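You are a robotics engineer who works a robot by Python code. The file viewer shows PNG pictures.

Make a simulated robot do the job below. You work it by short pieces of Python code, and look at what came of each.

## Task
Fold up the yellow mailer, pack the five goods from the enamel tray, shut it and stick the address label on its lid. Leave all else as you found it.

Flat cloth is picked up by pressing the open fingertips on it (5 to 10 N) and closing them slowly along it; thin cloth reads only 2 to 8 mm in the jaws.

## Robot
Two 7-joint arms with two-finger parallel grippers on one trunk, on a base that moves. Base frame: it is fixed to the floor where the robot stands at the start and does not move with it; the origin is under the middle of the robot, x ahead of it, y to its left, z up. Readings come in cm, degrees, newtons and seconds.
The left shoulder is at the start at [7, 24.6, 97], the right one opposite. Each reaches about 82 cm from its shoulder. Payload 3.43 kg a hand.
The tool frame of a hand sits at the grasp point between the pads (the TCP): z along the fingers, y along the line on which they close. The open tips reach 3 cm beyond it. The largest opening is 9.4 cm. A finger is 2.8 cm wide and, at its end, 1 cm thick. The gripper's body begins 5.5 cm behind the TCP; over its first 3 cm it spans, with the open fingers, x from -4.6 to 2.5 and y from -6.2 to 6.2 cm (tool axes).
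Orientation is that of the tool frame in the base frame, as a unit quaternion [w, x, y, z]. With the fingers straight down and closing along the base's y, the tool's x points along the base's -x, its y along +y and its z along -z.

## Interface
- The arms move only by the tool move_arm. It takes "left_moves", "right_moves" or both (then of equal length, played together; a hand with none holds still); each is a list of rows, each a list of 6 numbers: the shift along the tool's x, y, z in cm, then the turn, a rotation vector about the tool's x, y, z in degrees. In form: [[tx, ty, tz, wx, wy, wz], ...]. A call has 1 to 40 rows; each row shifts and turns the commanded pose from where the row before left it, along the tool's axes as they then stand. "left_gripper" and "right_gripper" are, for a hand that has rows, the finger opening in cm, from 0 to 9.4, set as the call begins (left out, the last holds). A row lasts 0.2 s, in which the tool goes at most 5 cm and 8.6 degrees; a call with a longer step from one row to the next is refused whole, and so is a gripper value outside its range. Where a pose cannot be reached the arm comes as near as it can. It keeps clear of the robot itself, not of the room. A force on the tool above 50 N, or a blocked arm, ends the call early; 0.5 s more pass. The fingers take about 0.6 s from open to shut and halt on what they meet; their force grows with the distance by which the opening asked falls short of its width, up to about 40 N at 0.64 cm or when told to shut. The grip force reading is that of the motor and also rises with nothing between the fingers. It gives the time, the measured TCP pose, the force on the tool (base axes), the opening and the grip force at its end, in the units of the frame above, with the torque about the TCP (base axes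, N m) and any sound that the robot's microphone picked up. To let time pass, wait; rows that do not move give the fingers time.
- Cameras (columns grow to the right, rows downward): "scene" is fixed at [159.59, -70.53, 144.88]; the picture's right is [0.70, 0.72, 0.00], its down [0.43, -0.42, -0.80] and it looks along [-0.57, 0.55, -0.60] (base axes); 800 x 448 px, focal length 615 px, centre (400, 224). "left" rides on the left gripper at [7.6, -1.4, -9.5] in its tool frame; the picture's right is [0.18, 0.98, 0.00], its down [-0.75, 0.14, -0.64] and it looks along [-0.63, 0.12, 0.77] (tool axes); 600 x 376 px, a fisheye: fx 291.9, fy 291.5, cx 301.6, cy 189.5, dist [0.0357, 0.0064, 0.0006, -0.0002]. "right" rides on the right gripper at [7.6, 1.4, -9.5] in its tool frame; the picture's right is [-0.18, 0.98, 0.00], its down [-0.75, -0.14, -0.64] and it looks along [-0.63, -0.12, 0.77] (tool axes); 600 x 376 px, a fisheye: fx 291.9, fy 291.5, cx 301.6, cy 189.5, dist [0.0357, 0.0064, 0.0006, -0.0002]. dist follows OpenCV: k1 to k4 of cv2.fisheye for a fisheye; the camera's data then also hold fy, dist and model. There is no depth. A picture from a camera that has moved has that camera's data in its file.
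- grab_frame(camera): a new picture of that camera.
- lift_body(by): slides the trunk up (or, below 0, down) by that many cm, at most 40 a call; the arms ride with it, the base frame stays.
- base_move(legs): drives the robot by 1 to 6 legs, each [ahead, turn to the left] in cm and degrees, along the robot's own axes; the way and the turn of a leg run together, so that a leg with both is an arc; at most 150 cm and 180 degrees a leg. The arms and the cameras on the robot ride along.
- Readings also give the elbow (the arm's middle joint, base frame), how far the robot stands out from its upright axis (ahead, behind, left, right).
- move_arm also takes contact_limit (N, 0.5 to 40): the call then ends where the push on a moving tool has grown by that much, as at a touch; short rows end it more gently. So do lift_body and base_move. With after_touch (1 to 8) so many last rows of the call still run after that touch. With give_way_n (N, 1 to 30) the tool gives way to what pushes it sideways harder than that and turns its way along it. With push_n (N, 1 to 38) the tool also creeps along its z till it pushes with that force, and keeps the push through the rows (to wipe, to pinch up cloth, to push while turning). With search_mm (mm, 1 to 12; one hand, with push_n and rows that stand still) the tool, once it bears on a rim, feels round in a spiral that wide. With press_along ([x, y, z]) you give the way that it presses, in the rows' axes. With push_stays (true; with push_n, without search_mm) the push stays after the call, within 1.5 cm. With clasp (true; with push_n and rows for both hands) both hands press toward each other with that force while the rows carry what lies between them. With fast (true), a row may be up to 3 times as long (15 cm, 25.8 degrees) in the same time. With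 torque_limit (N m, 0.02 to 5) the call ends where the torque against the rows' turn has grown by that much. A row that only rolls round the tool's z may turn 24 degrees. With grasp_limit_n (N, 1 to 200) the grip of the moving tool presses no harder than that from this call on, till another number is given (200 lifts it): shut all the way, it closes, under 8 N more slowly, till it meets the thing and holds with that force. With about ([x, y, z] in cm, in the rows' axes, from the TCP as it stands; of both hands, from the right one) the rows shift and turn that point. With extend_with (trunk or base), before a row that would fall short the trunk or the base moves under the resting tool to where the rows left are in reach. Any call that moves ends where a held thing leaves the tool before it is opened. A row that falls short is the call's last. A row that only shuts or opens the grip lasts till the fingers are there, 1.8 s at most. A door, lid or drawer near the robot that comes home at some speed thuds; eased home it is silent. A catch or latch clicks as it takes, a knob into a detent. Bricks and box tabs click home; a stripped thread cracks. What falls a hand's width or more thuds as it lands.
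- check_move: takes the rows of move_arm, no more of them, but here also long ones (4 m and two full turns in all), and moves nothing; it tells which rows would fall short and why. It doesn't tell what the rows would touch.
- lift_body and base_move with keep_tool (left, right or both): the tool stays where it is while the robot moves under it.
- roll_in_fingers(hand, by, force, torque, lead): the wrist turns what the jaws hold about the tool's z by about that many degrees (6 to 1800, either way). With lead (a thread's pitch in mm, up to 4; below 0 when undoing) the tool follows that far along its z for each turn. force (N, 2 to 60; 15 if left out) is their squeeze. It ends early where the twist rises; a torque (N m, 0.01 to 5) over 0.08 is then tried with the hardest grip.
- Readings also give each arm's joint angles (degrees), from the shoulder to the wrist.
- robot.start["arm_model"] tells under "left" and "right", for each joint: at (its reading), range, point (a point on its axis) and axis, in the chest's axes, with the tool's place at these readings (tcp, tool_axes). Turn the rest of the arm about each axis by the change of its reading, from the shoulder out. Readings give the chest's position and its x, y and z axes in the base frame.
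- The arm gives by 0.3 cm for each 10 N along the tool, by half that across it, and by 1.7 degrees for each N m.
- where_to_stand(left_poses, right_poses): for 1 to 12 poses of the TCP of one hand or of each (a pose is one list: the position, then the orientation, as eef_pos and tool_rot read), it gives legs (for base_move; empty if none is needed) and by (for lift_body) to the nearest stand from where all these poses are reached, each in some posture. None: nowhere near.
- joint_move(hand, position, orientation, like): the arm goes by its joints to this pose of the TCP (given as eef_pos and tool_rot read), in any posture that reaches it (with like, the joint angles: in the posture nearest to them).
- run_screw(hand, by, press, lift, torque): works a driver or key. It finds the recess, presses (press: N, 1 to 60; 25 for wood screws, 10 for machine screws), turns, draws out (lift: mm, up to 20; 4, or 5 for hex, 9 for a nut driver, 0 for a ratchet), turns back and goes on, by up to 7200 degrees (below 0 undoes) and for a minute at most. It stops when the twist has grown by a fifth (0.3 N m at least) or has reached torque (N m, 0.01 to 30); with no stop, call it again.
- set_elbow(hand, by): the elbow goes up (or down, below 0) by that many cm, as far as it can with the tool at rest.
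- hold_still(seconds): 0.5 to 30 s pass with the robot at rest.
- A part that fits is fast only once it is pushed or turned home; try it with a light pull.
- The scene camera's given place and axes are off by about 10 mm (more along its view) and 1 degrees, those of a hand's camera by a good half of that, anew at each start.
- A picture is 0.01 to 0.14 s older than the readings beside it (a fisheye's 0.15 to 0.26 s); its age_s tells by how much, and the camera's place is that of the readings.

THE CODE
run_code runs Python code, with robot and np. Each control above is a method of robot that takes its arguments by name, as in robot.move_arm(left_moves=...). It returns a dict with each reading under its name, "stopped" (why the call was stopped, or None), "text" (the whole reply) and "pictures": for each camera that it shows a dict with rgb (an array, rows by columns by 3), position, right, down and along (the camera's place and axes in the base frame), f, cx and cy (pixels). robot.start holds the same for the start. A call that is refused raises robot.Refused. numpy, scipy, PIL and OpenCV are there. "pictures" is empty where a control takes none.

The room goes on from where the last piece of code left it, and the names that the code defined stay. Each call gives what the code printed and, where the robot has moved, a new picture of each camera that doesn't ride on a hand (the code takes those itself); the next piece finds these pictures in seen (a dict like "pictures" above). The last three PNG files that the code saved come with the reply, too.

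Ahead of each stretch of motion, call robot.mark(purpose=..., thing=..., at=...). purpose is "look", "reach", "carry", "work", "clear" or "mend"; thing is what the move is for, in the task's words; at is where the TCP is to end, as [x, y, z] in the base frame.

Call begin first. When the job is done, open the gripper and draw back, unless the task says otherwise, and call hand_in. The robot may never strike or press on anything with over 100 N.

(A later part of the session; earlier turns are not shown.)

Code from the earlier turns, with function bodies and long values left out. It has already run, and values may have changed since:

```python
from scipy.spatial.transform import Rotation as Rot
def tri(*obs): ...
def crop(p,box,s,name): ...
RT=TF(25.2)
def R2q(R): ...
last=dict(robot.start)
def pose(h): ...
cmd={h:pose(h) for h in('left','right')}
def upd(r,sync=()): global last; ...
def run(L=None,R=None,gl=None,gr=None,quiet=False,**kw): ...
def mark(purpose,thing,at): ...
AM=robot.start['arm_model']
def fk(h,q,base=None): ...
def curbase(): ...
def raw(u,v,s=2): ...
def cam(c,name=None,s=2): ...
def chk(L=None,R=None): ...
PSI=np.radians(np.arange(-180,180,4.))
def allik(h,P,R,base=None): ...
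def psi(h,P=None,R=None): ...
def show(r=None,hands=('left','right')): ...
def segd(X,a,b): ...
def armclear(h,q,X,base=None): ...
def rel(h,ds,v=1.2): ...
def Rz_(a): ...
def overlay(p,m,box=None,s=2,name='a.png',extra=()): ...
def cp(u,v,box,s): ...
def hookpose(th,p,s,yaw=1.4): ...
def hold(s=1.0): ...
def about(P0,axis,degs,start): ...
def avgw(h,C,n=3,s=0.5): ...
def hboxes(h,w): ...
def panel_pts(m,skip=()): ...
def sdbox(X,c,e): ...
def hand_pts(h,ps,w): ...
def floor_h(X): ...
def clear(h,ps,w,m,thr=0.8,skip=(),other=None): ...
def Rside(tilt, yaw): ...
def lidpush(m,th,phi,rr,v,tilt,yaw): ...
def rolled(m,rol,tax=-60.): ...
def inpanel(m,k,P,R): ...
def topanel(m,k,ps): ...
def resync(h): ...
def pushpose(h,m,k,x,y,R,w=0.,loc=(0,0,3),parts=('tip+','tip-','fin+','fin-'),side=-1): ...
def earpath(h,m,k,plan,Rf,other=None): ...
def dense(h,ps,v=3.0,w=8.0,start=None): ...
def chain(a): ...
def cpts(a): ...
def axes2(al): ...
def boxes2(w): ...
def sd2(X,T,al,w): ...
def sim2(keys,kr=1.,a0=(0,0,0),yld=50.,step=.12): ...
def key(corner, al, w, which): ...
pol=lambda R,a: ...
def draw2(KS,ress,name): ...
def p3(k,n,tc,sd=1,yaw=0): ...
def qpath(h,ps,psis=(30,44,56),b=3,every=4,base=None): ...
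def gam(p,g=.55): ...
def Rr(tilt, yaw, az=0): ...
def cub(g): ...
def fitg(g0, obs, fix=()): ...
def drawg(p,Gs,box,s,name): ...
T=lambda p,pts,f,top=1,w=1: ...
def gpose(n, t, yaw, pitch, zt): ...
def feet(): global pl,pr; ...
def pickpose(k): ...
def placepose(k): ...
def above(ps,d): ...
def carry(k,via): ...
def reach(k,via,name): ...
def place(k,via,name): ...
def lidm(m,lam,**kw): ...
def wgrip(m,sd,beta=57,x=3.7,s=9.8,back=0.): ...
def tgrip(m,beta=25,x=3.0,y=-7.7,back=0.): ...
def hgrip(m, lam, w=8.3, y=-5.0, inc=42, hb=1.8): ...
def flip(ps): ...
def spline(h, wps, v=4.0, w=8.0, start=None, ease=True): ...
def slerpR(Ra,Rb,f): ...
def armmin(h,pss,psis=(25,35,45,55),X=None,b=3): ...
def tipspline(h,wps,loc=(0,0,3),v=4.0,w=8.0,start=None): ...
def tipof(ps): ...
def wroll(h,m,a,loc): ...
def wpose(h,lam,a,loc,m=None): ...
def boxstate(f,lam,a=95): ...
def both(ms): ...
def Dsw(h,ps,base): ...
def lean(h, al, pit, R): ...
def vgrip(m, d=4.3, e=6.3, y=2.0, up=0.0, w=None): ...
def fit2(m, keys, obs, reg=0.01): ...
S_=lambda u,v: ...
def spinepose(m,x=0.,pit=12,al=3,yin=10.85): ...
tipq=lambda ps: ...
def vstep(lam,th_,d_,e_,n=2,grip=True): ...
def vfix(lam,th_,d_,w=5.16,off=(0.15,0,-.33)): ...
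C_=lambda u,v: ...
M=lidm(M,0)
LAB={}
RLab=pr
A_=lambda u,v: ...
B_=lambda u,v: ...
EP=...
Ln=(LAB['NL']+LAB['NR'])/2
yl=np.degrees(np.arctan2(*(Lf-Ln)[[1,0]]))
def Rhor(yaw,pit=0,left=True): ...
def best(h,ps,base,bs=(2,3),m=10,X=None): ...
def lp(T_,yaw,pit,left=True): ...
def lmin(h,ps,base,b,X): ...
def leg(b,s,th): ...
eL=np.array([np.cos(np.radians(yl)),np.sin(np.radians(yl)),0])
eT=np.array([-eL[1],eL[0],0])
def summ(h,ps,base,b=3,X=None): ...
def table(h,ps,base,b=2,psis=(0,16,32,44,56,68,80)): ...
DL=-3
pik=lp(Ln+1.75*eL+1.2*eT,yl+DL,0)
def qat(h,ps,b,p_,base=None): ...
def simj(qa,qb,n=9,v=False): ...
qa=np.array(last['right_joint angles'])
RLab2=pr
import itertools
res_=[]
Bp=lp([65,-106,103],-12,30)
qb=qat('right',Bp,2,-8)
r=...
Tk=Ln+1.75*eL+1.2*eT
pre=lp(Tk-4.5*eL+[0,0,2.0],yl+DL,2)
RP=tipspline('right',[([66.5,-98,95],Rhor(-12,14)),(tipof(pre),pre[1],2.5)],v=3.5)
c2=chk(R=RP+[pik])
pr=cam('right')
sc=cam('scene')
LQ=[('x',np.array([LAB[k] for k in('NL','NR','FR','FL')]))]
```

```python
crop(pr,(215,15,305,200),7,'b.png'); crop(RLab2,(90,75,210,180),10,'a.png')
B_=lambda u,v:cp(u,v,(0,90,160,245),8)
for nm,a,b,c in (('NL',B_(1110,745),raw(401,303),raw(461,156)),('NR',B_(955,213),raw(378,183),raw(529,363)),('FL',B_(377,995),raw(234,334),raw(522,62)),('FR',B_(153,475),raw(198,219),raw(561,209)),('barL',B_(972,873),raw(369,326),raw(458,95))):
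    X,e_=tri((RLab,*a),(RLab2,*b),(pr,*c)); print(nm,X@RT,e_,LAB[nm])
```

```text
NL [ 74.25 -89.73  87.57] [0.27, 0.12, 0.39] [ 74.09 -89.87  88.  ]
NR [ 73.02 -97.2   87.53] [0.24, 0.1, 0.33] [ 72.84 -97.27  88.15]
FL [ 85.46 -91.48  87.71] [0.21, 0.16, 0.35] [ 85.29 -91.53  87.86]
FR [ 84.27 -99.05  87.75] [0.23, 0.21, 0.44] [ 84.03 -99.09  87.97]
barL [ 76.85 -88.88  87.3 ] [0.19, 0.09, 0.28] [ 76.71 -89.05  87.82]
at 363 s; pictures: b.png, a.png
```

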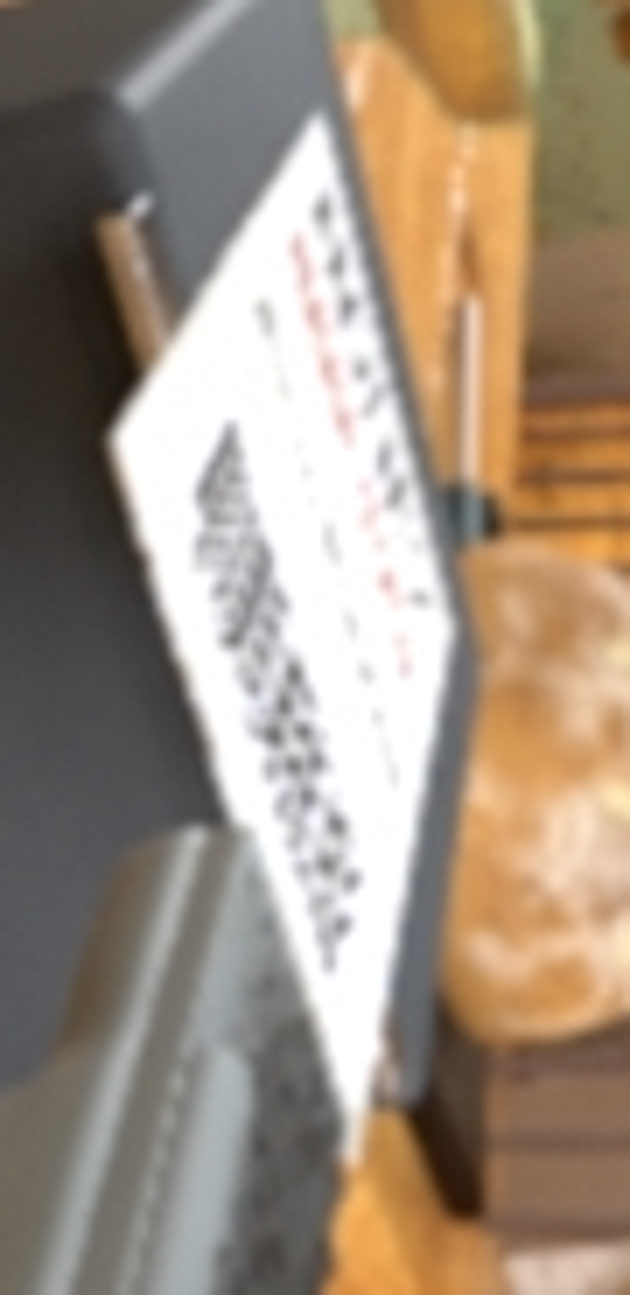

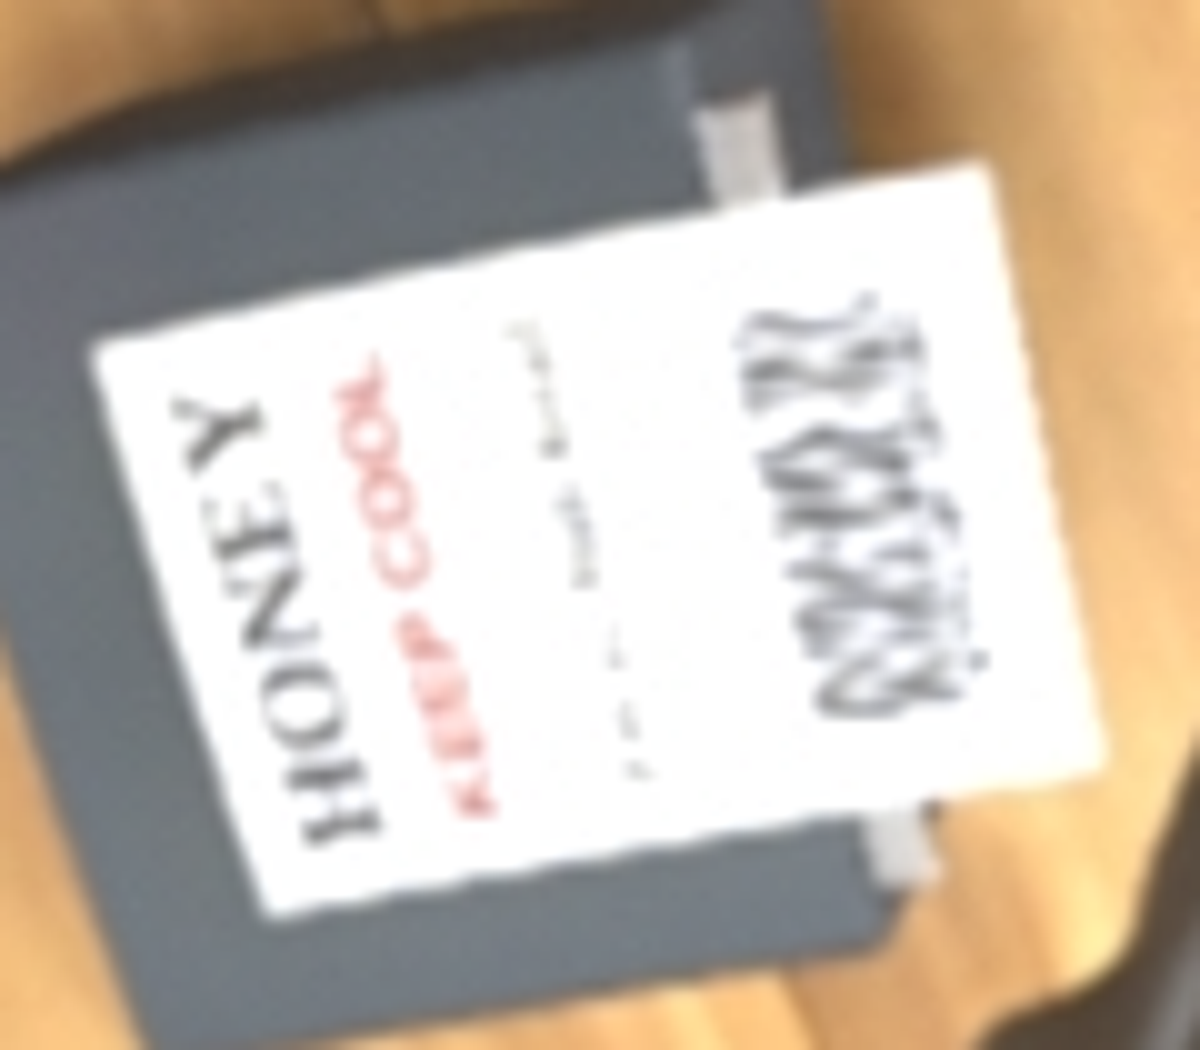

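```python
LAB.update(NL=np.array([74.3,-89.65,87.62]),NR=np.array([73.08,-97.12,87.62]),FL=np.array([85.5,-91.42,87.72]),FR=np.array([84.3,-98.95,87.72]))
Ln=(LAB['NL']+LAB['NR'])/2
Tk=Ln+1.65*eL+1.1*eT+[0,0,-.08]; pik=lp(Tk,yl+DL,1.5)
RP=tipspline('right',[(Tk-3.0*eL+[0,0,.1],pik[1],1.2),(Tk,pik[1],.8)])
mark('reach','address label',pik[0])
run(R=RP,contact_limit=4,quiet=True); show(hands=('right',))
pr=cam('right'); sc=cam('scene'); LQ=[('x',np.array([LAB[k] for k in('NL','NR','FR','FL')]))]
overlay(pr,M,(150,0,400,250),5,'b.png',extra=LQ); overlay(sc,M,(20,200,340,448),4,'a.png',extra=LQ)
```

```text
t=365.6 stopped: 
  right p [ 72.52 -91.85  87.61] z [ 0.98 -0.21 -0.03] y [ 0.03 -0.01  1.  ] F [-0.27 -0.1  -0.7 ] M [-0.   -0.01 -0.01] w 2.96 g 0.1 err [-0.04  0.09 -0.01] q [119, 46, -9, 100, -58, 88, 60]
at 366 s; pictures: scene, b.png, a.png
```

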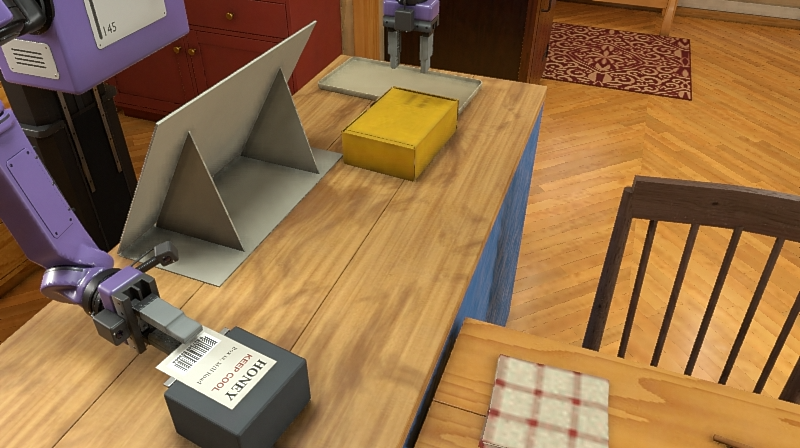

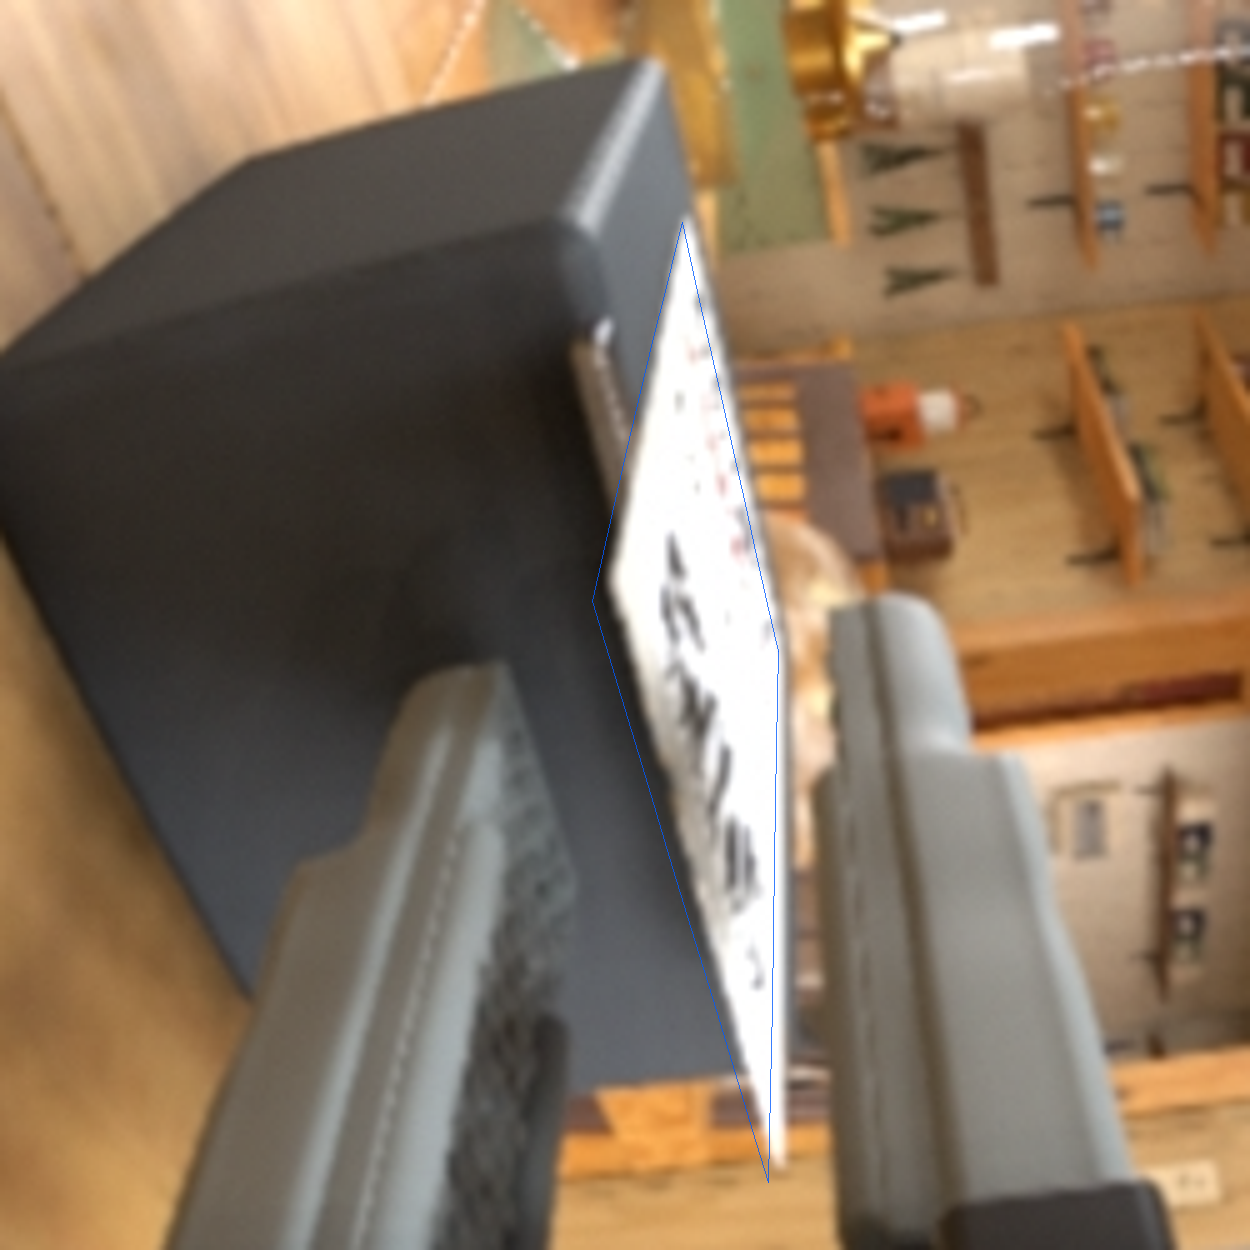

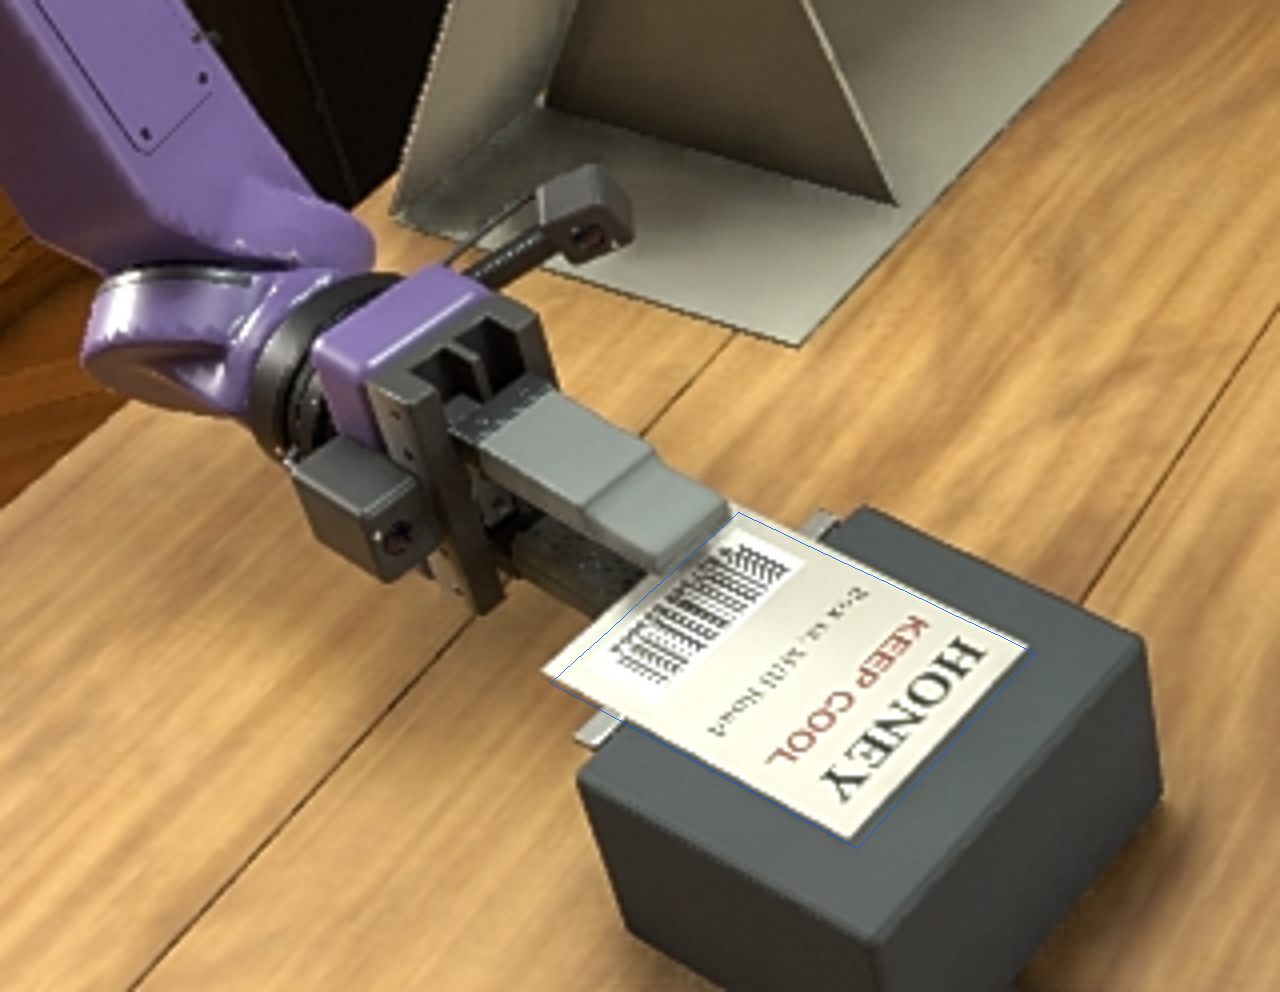

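```python
pik=(pik[0]+[0,0,.27],pik[1])
run(R=[pik],gr=1.2,quiet=True)
run(R=[pik],gr=0,grasp_limit_n=15,quiet=True); show(hands=('right',))
LABH={k:pose('right')[1].T@(LAB[k]+[0,0,.17]-pose('right')[0]) for k in('NL','NR','FR','FL')}; print(LABH)
mark('carry','address label',[70.5,-26.3,89.3])
run(R=rel('right',[-2.0*eL+[0,0,.5]],v=.5),contact_limit=8,quiet=True); show(hands=('right',))
pr=cam('right'); sc=cam('scene')
def labq(ps=None):
    ps=ps or pose('right'); return [('x',np.array([ps[0]+ps[1]@LABH[k] for k in('NL','NR','FR','FL')]))]
overlay(pr,M,(150,0,400,250),5,'b.png',extra=labq()); overlay(sc,M,(20,200,340,448),4,'a.png',extra=labq())
```

```text
t=371.6 stopped: 
  right p [ 72.52 -91.87  87.87] z [ 0.98 -0.21 -0.03] y [ 0.02 -0.01  1.  ] F [-0.69  0.65 -0.5 ] M [-0.   -0.01 -0.01] w 0.0 g 4.9 err [-0.03  0.06 -0.02] q [120, 46, -10, 100, -58, 88, 60]
{'NL': array([ 2.54, -0.05,  1.28]), 'NR': array([-5.02, -0.02,  1.62]), 'FR': array([-4.5 ,  0.37, 12.97]), 'FL': array([ 3.11,  0.34, 12.6 ])}
t=373.1 stopped: 
  right p [ 70.51 -91.67  88.38] z [ 0.98 -0.21 -0.03] y [ 0.02 -0.01  1.  ] F [-0.01  0.45  0.  ] M [ 0.01 -0.03 -0.01] w 0.0 g 4.2 err [-0.07 -0.04 -0.01] q [123, 47, -13, 105, -60, 90, 58]
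at 373 s; pictures: scene, b.png, a.png
```

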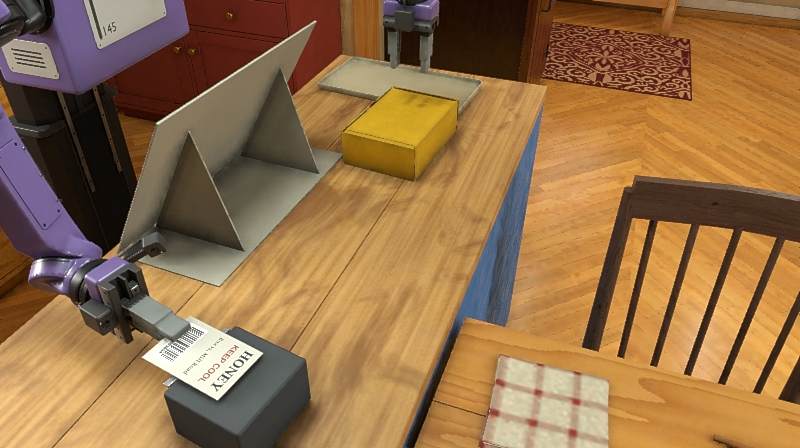

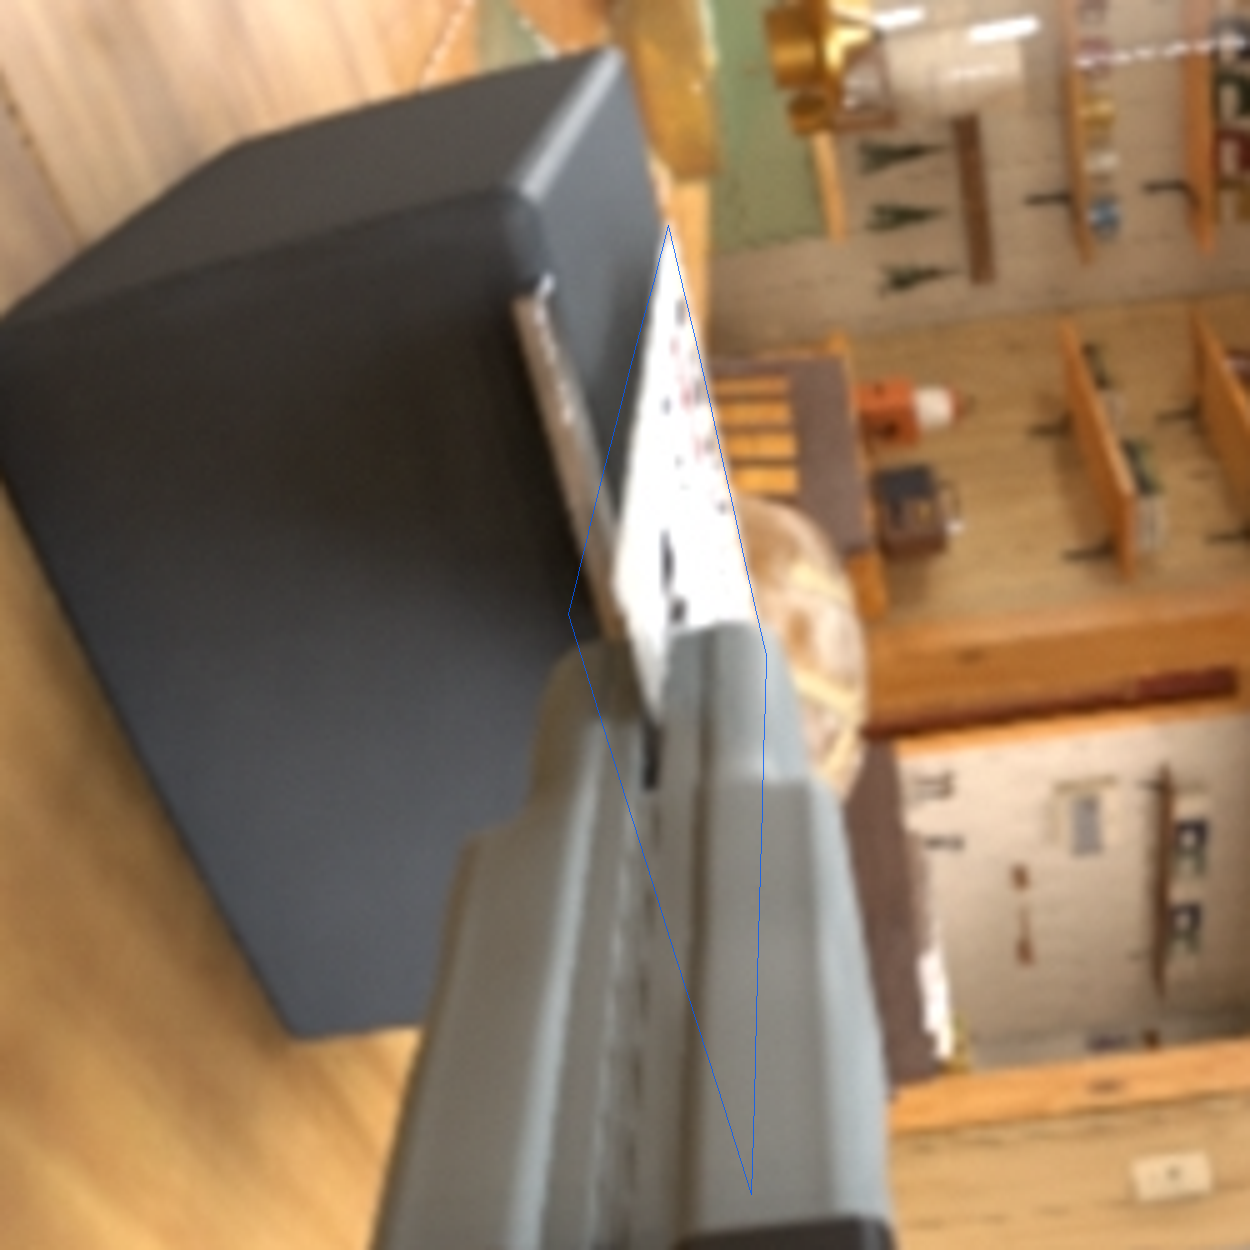

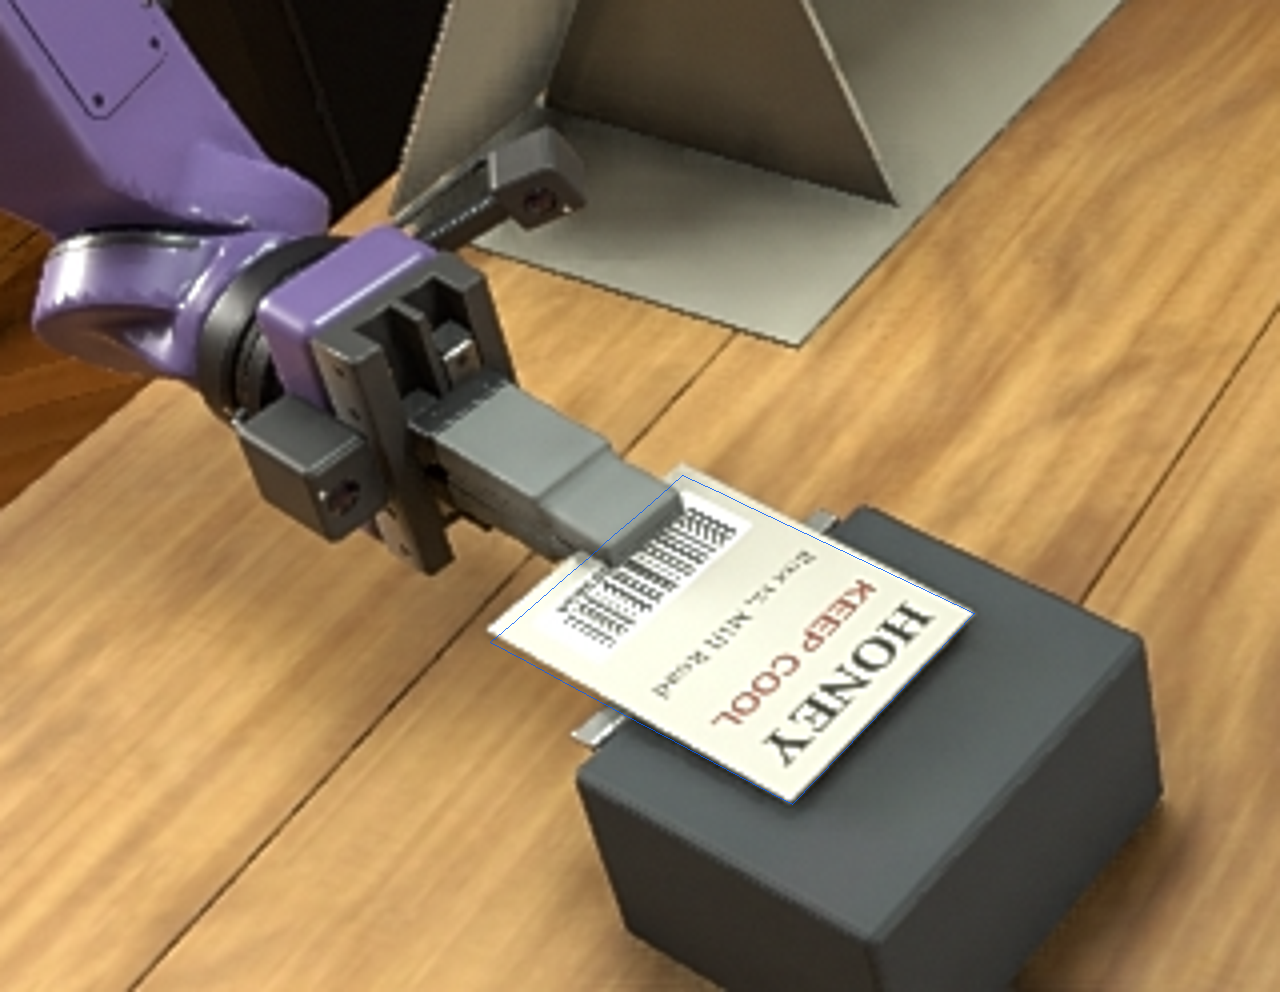

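```python
def simik(h,poses,q0,base=None,X=None,every=2):
    q=np.array(q0,float); rg=np.array(AM[h]['range']); out=[]
    for i,(P,R) in enumerate(poses):
        for it in range(25):
            p_,R_,pts=fk(h,q,base); e=np.r_[P-p_,20*Rot.from_matrix(R@R_.T).as_rotvec()]
            if np.linalg.norm(e)<.02: break
            J=np.zeros((6,7))
            for j in range(7):
                d=np.zeros(7); d[j]=.05; p2,R2,_=fk(h,q+d,base); J[:,j]=np.r_[p2-p_,20*Rot.from_matrix(R2@R_.T).as_rotvec()]/.05
            W=np.clip(np.minimum(q-rg[:,0],rg[:,1]-q)/15,.02,1); dq=W*((J*W).T@np.linalg.solve((J*W)@(J*W).T+1e-4*np.eye(6),e)); q=np.clip(q+dq*min(1,6/abs(dq).max()),rg[:,0],rg[:,1])
        _,_,pts=fk(h,q,base); c=min(segd(EP,pts[1],pts[3])-6,segd(EP,pts[3],pts[5])-5); H=np.concatenate(list(hand_pts(h,(P,R),0).values())+[labq((P,R))[0][1]]); ch=np.linalg.norm(H[:,None]-EP,axis=2).min()
        if i%every==0 or i==len(poses)-1: print(' ',i,tipof((P,R)),np.round(q).astype(int).tolist(),'err %.2f arm %.1f hand %.1f'%(np.linalg.norm(e),c,ch))
    return q
def moved(ps,ba,bb):
    Rm=Rz_(bb[2]-ba[2]); return (Rm@(ps[0]-[ba[0],ba[1],ba[3]])+[bb[0],bb[1],bb[3]],Rm@ps[1])
b0=curbase(); LEG=(-5,13); b1=leg(b0,*LEG); print(b1)
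over1=lp([80,-22,105],-6,22); over0=moved(over1,b1,b0); print(tipof(over0))
Tn=tipof(cmd['right'])
RCa=tipspline('right',[(Tn+[-.3,-1,3],cmd['right'][1],2),([77,-99,100],Rhor(-12,12)),([86,-90,109],Rhor(-10,20)),([88,-66,111],Rhor(-12,22)),([87,-48,110],Rhor(-16,22)),(tipof(over0),over0[1])],v=4.2)
print(len(RCa)); q_=simik('right',RCa,last['right_joint angles']); print(chk(R=RCa))
plc=lp([73.7,-26.9,88.9],-4.75+DL,10)
RCb=tipspline('right',[([75,-22,96],Rhor(-8,14)),(tipof(plc),plc[1])],start=over1,v=3)
q_=simik('right',RCb,q_,base=b1)
```

```text
(np.float64(11.439587523412968), np.float64(-42.08535646303988), 14.600000000000001, np.float64(112.85))
[ 87.7  -37.23 105.  ]
21
  0 [ 73.23 -92.72  90.  ] [128, 46, -17, 107, -61, 89, 59] err 0.00 arm 7.0 hand 5.7
  2 [ 74.64 -96.63  95.74] [143, 40, -29, 107, -56, 72, 75] err 0.00 arm 11.4 hand 7.7
  4 [ 78.67 -98.44 102.16] [150, 32, -31, 101, -54, 49, 94] err 0.00 arm 13.3 hand 9.8
  6 [ 84.4  -93.21 107.61] [151, 23, -24, 96, -47, 31, 105] err 0.00 arm 10.3 hand 9.1
  8 [ 86.59 -86.68 109.59] [151, 13, -20, 97, -37, 24, 109] err 0.01 arm 8.2 hand 7.4
  10 [ 87.49 -78.44 110.49] [150, -3, -18, 101, -23, 22, 111] err 0.00 arm 7.9 hand 8.3
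  12 [ 87.96 -69.47 110.96] [151, -19, -15, 101, -8, 16, 114] err 0.00 arm 8.6 hand 8.9
  14 [ 87.82 -61.01 110.92] [153, -23, -4, 99, 52, 15, 60] err 0.00 arm 8.6 hand 8.8
  16 [ 87.17 -52.62 110.44] [152, -23, 9, 93, 80, 30, 25] err 0.00 arm 8.0 hand 8.1
  18 [ 87.07 -44.68 109.17] [144, -23, 21, 81, 81, 48, 11] err 0.00 arm 6.8 hand 6.8
  20 [ 87.7  -37.23 105.  ] [125, -23, 33, 62, 65, 69, 0] err 0.00 arm 3.6 hand 3.0
right hand would fall short: row 21 (row 21: the arm would meet the other arm; short by 2.5 cm and 1.0 degrees; the last pose is in reach with the trunk moved by 5.0 cm; with extend_with the robot looks for a place from which the rows are in reach)
  0 [ 78.27 -22.   102.56] [123, -23, 35, 66, 56, 75, 5] err 0.00 arm 9.6 hand 9.5
  2 [ 75.63 -22.    97.82] [116, -23, 38, 69, 39, 87, 10] err 0.02 arm 9.0 hand 9.5
  4 [ 74.3  -22.93  93.27] [108, -23, 38, 70, 28, 94, 13] err 0.00 arm 7.2 hand 8.9
  6 [ 73.7 -26.9  88.9] [106, -23, 31, 76, 24, 96, 23] err 0.00 arm 4.1 hand 5.2
at 373 s; pictures: scene
```

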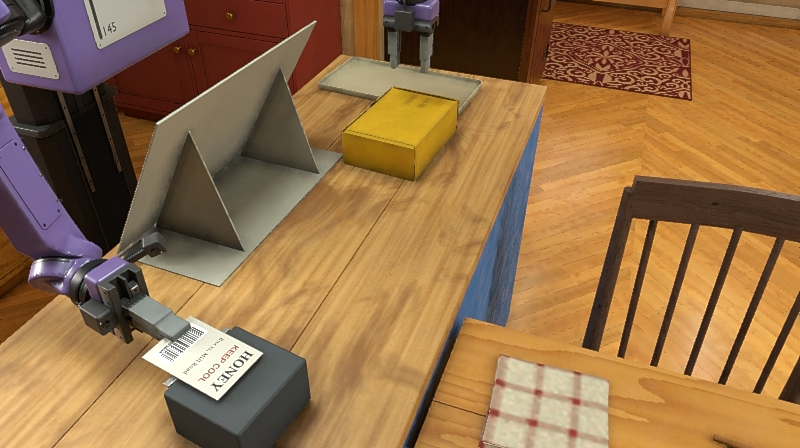

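```python
RCa=tipspline('right',[(Tn+[-.3,-1,3],cmd['right'][1],2),([77,-99,100],Rhor(-12,7)),([86,-91,110.5],Rhor(-10,9)),([89,-76,113],Rhor(-10,9)),([89,-62,113],Rhor(-15,9))],v=4.2)
print(len(RCa)); q_=simik('right',RCa,last['right_joint angles'],every=3); print(chk(R=RCa))
mid1=moved(RCa[-1],b0,b1); print(tipof(mid1),mid1[1][:,2],'L after',moved(cmd['left'],b0,b1)[0])
RCb=tipspline('right',[([84,-30,111],Rhor(-6,10)),([78,-22.5,103],Rhor(-8,10)),([74,-24,94],Rhor(-8,10)),(tipof(plc),plc[1])],start=mid1,v=3.5)
q_=simik('right',RCb,q_,base=b1)
```

```text
16
  0 [ 73.23 -92.68  89.9 ] [128, 46, -17, 107, -61, 90, 59] err 0.00 arm 7.0 hand 5.7
  3 [ 76.13 -98.59  98.49] [145, 39, -30, 104, -57, 67, 81] err 0.00 arm 13.1 hand 9.6
  6 [ 83.02 -95.13 107.53] [150, 28, -25, 99, -47, 47, 92] err 0.00 arm 10.3 hand 10.0
  9 [ 87.6  -86.12 111.87] [149, 14, -19, 99, -30, 39, 93] err 0.01 arm 6.3 hand 5.3
  12 [ 89.   -73.89 113.  ] [149, -7, -13, 102, -5, 37, 90] err 0.00 arm 6.2 hand 6.3
  15 [ 89. -62. 113.] [150, -21, -2, 99, 35, 35, 65] err 0.00 arm 6.2 hand 6.3
every row is in reach
[ 86.84 -45.84 113.  ] [ 0.99 -0.03 -0.16] L after [66.24 -9.51 98.16]
  0 [ 86.65 -41.9  112.89] [148, -21, 3, 94, 47, 38, 51] err 0.01 arm 5.1 hand 5.5
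  2 [ 85.48 -34.93 112.12] [143, -22, 12, 85, 60, 48, 31] err 0.00 arm 4.5 hand 5.0
  4 [ 83.73 -29.3  110.76] [137, -22, 21, 76, 60, 60, 18] err 0.00 arm 6.1 hand 4.2
  6 [ 80.43 -24.09 106.71] [126, -22, 32, 68, 48, 77, 10] err 0.00 arm 8.4 hand 8.0
  8 [ 76.99 -22.59 101.27] [118, -22, 38, 69, 35, 89, 9] err 0.00 arm 8.8 hand 9.0
  10 [ 74.14 -23.77  94.88] [111, -22, 37, 73, 27, 96, 14] err 0.00 arm 7.4 hand 8.0
  12 [ 73.7 -26.9  88.9] [106, -22, 31, 76, 23, 97, 22] err 0.00 arm 4.1 hand 5.2
at 373 s; pictures: scene
```

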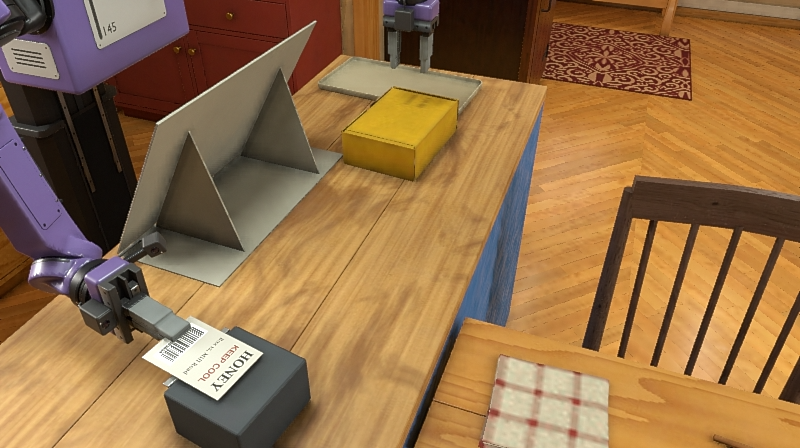

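```python
RCa=tipspline('right',[(Tn+[-.3,-1,3],cmd['right'][1],2),([77,-99.5,100.5],Rhor(-12,7)),([86,-92,111.5],Rhor(-10,9)),([89,-76,114],Rhor(-10,9)),([89,-62,114],Rhor(-15,9))],v=4.2)
c2=chk(R=RCa); print(c2,[clear('right',ps,0,M) for ps in RCa]); assert 'every row' in c2
run(R=RCa); print(psi('right'),armclear('right',np.array(last['right_joint angles']),EP),RT.T@np.array(last['right_elbow']))
pr=cam('right'); overlay(pr,M,None,2,'b.png',extra=labq())
```

```text
every row is in reach ['', '', '', '', '', '', '', '', '', '', '', '', '', '', '', '']
t=378.1 stopped: 
  left p [ 77.35 -22.11  97.82] z [ 0.    0.01 -1.  ] y [ 1.   -0.01  0.  ] F [0.22 0.23 0.5 ] M [ 0.02 -0.02 -0.01] w 5.13 g 0.0 err [ 0.25 -0.13 -0.34] q [93, 29, 92, 68, -51, -116, -15]
  right p [ 85.82 -61.11 114.42] z [ 0.95 -0.25 -0.16] y [ 0.15 -0.04  0.99] F [ 0.36 -0.17  0.2 ] M [-0.01 -0.03  0.02] w 0.0 g 4.2 err [-0.32  0.13 -0.05] q [113, 41, 69, 99, 0, 82, -19]
(np.int64(2), 72) 6.784323795229106 [ 46.72 -82.06 121.35]
at 378 s; pictures: scene, b.png
```

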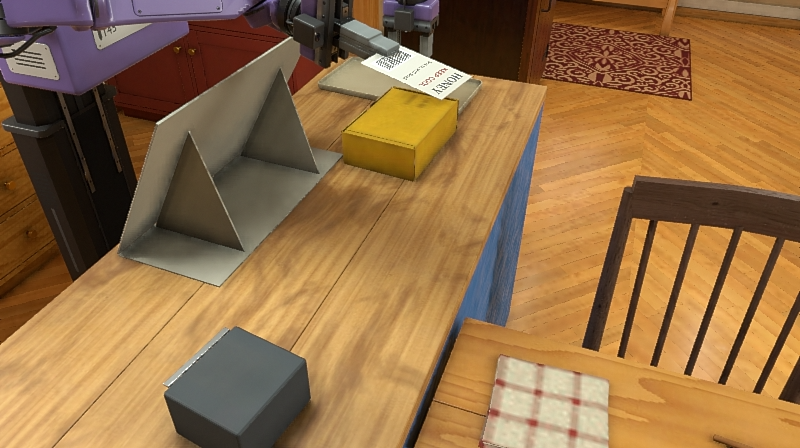

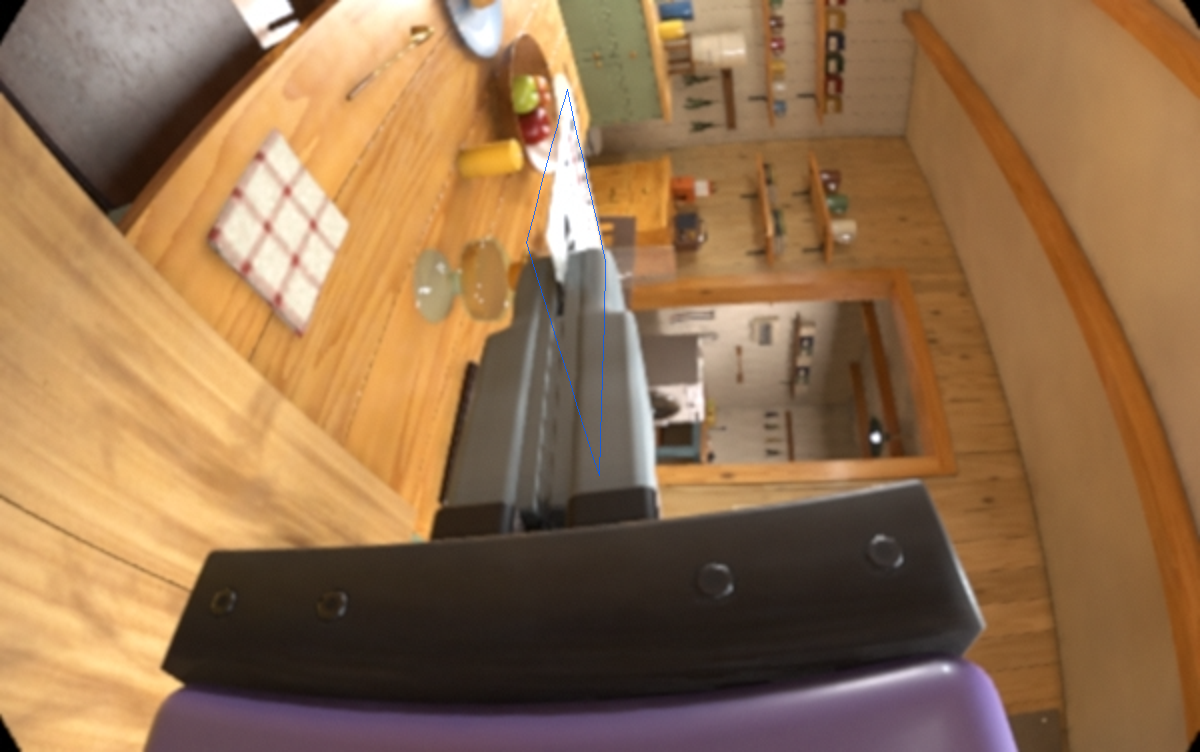

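```python
sc=cam('scene'); overlay(sc,M,(320,10,500,120),8,'a.png',extra=labq()); overlay(pr,M,(240,20,340,170),8,'b.png',extra=labq())
```

```text
at 378 s; pictures: a.png, b.png
```

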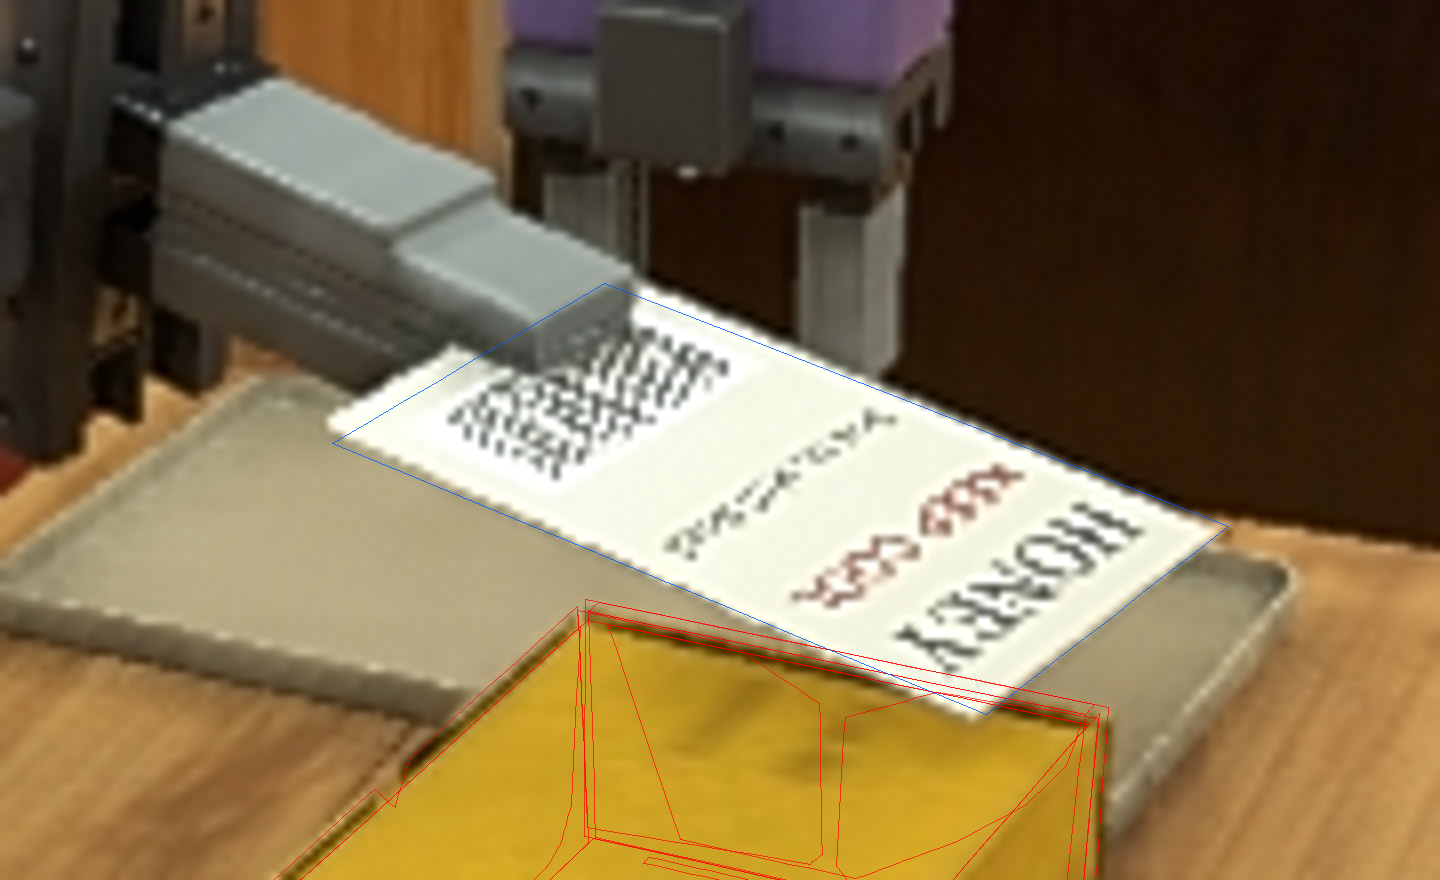

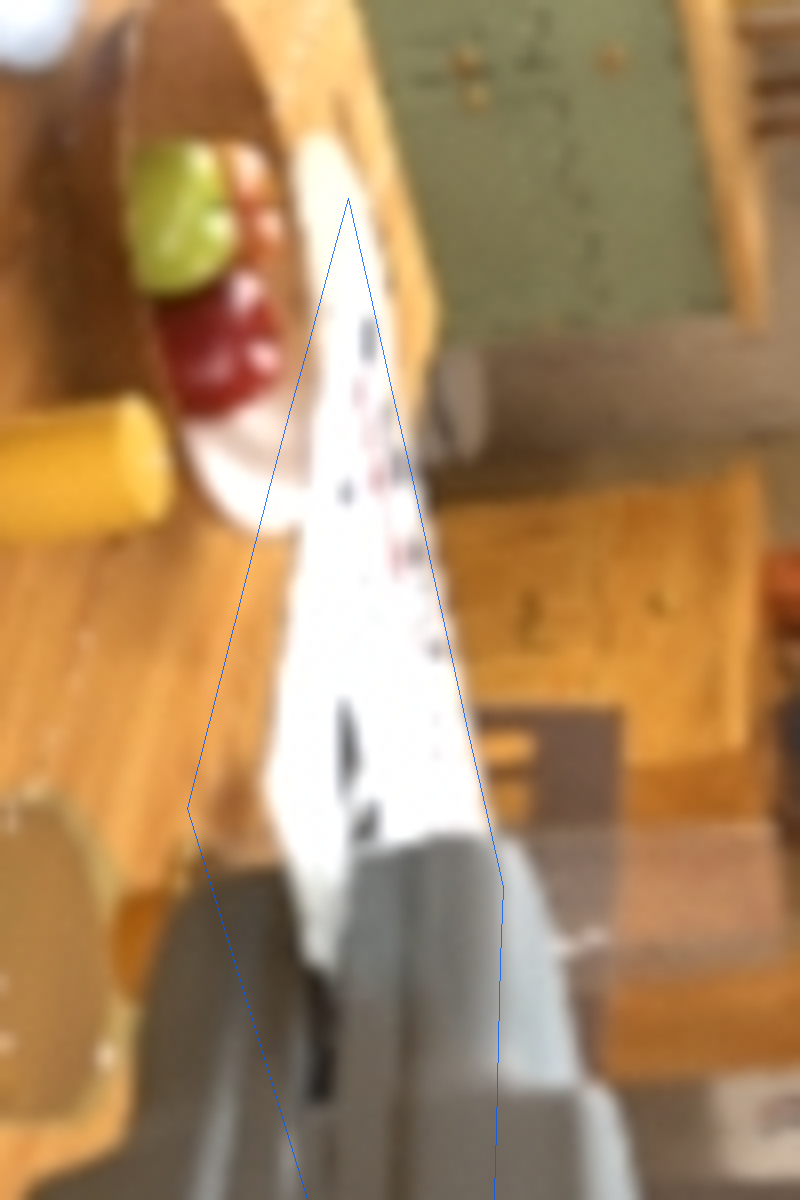

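```python
for k in LABH: LABH[k][1]=0.05
bA=curbase(); cL,cR=cmd['left'],cmd['right']
mark('carry','address label',[70.5,-26.3,89.3])
upd(robot.base_move(legs=[[-5,13]]),('left','right')); show(); b1=curbase(); print(b1,psi('right'),armclear('right',np.array(last['right_joint angles']),EP))
sc=cam('scene'); overlay(sc,M,(200,0,560,230),4,'a.png',extra=labq())
```

```text
t=379.7 stopped: 
  left p [66.66 -9.51 97.99] z [ 0.    0.01 -1.  ] y [0.98 0.21 0.  ] F [-0.9  0.2  0.8] M [ 0.    0.   -0.02] w 5.13 g 0.1 err [0. 0. 0.] q [93, 29, 92, 68, -50, -116, -15]
  right p [ 83.49 -45.85 114.6 ] z [ 0.99 -0.04 -0.15] y [ 0.15 -0.01  0.99] F [-1.15 -0.34 -0.4 ] M [0.02 0.01 0.  ] w 0.0 g 3.4 err [0. 0. 0.] q [113, 41, 69, 99, 0, 82, -19]
(np.float64(11.353105588007358), np.float64(-42.03446078525995), 14.3, np.float64(112.72)) (np.int64(2), 72) 6.105148528020637
at 380 s; pictures: scene, a.png
```

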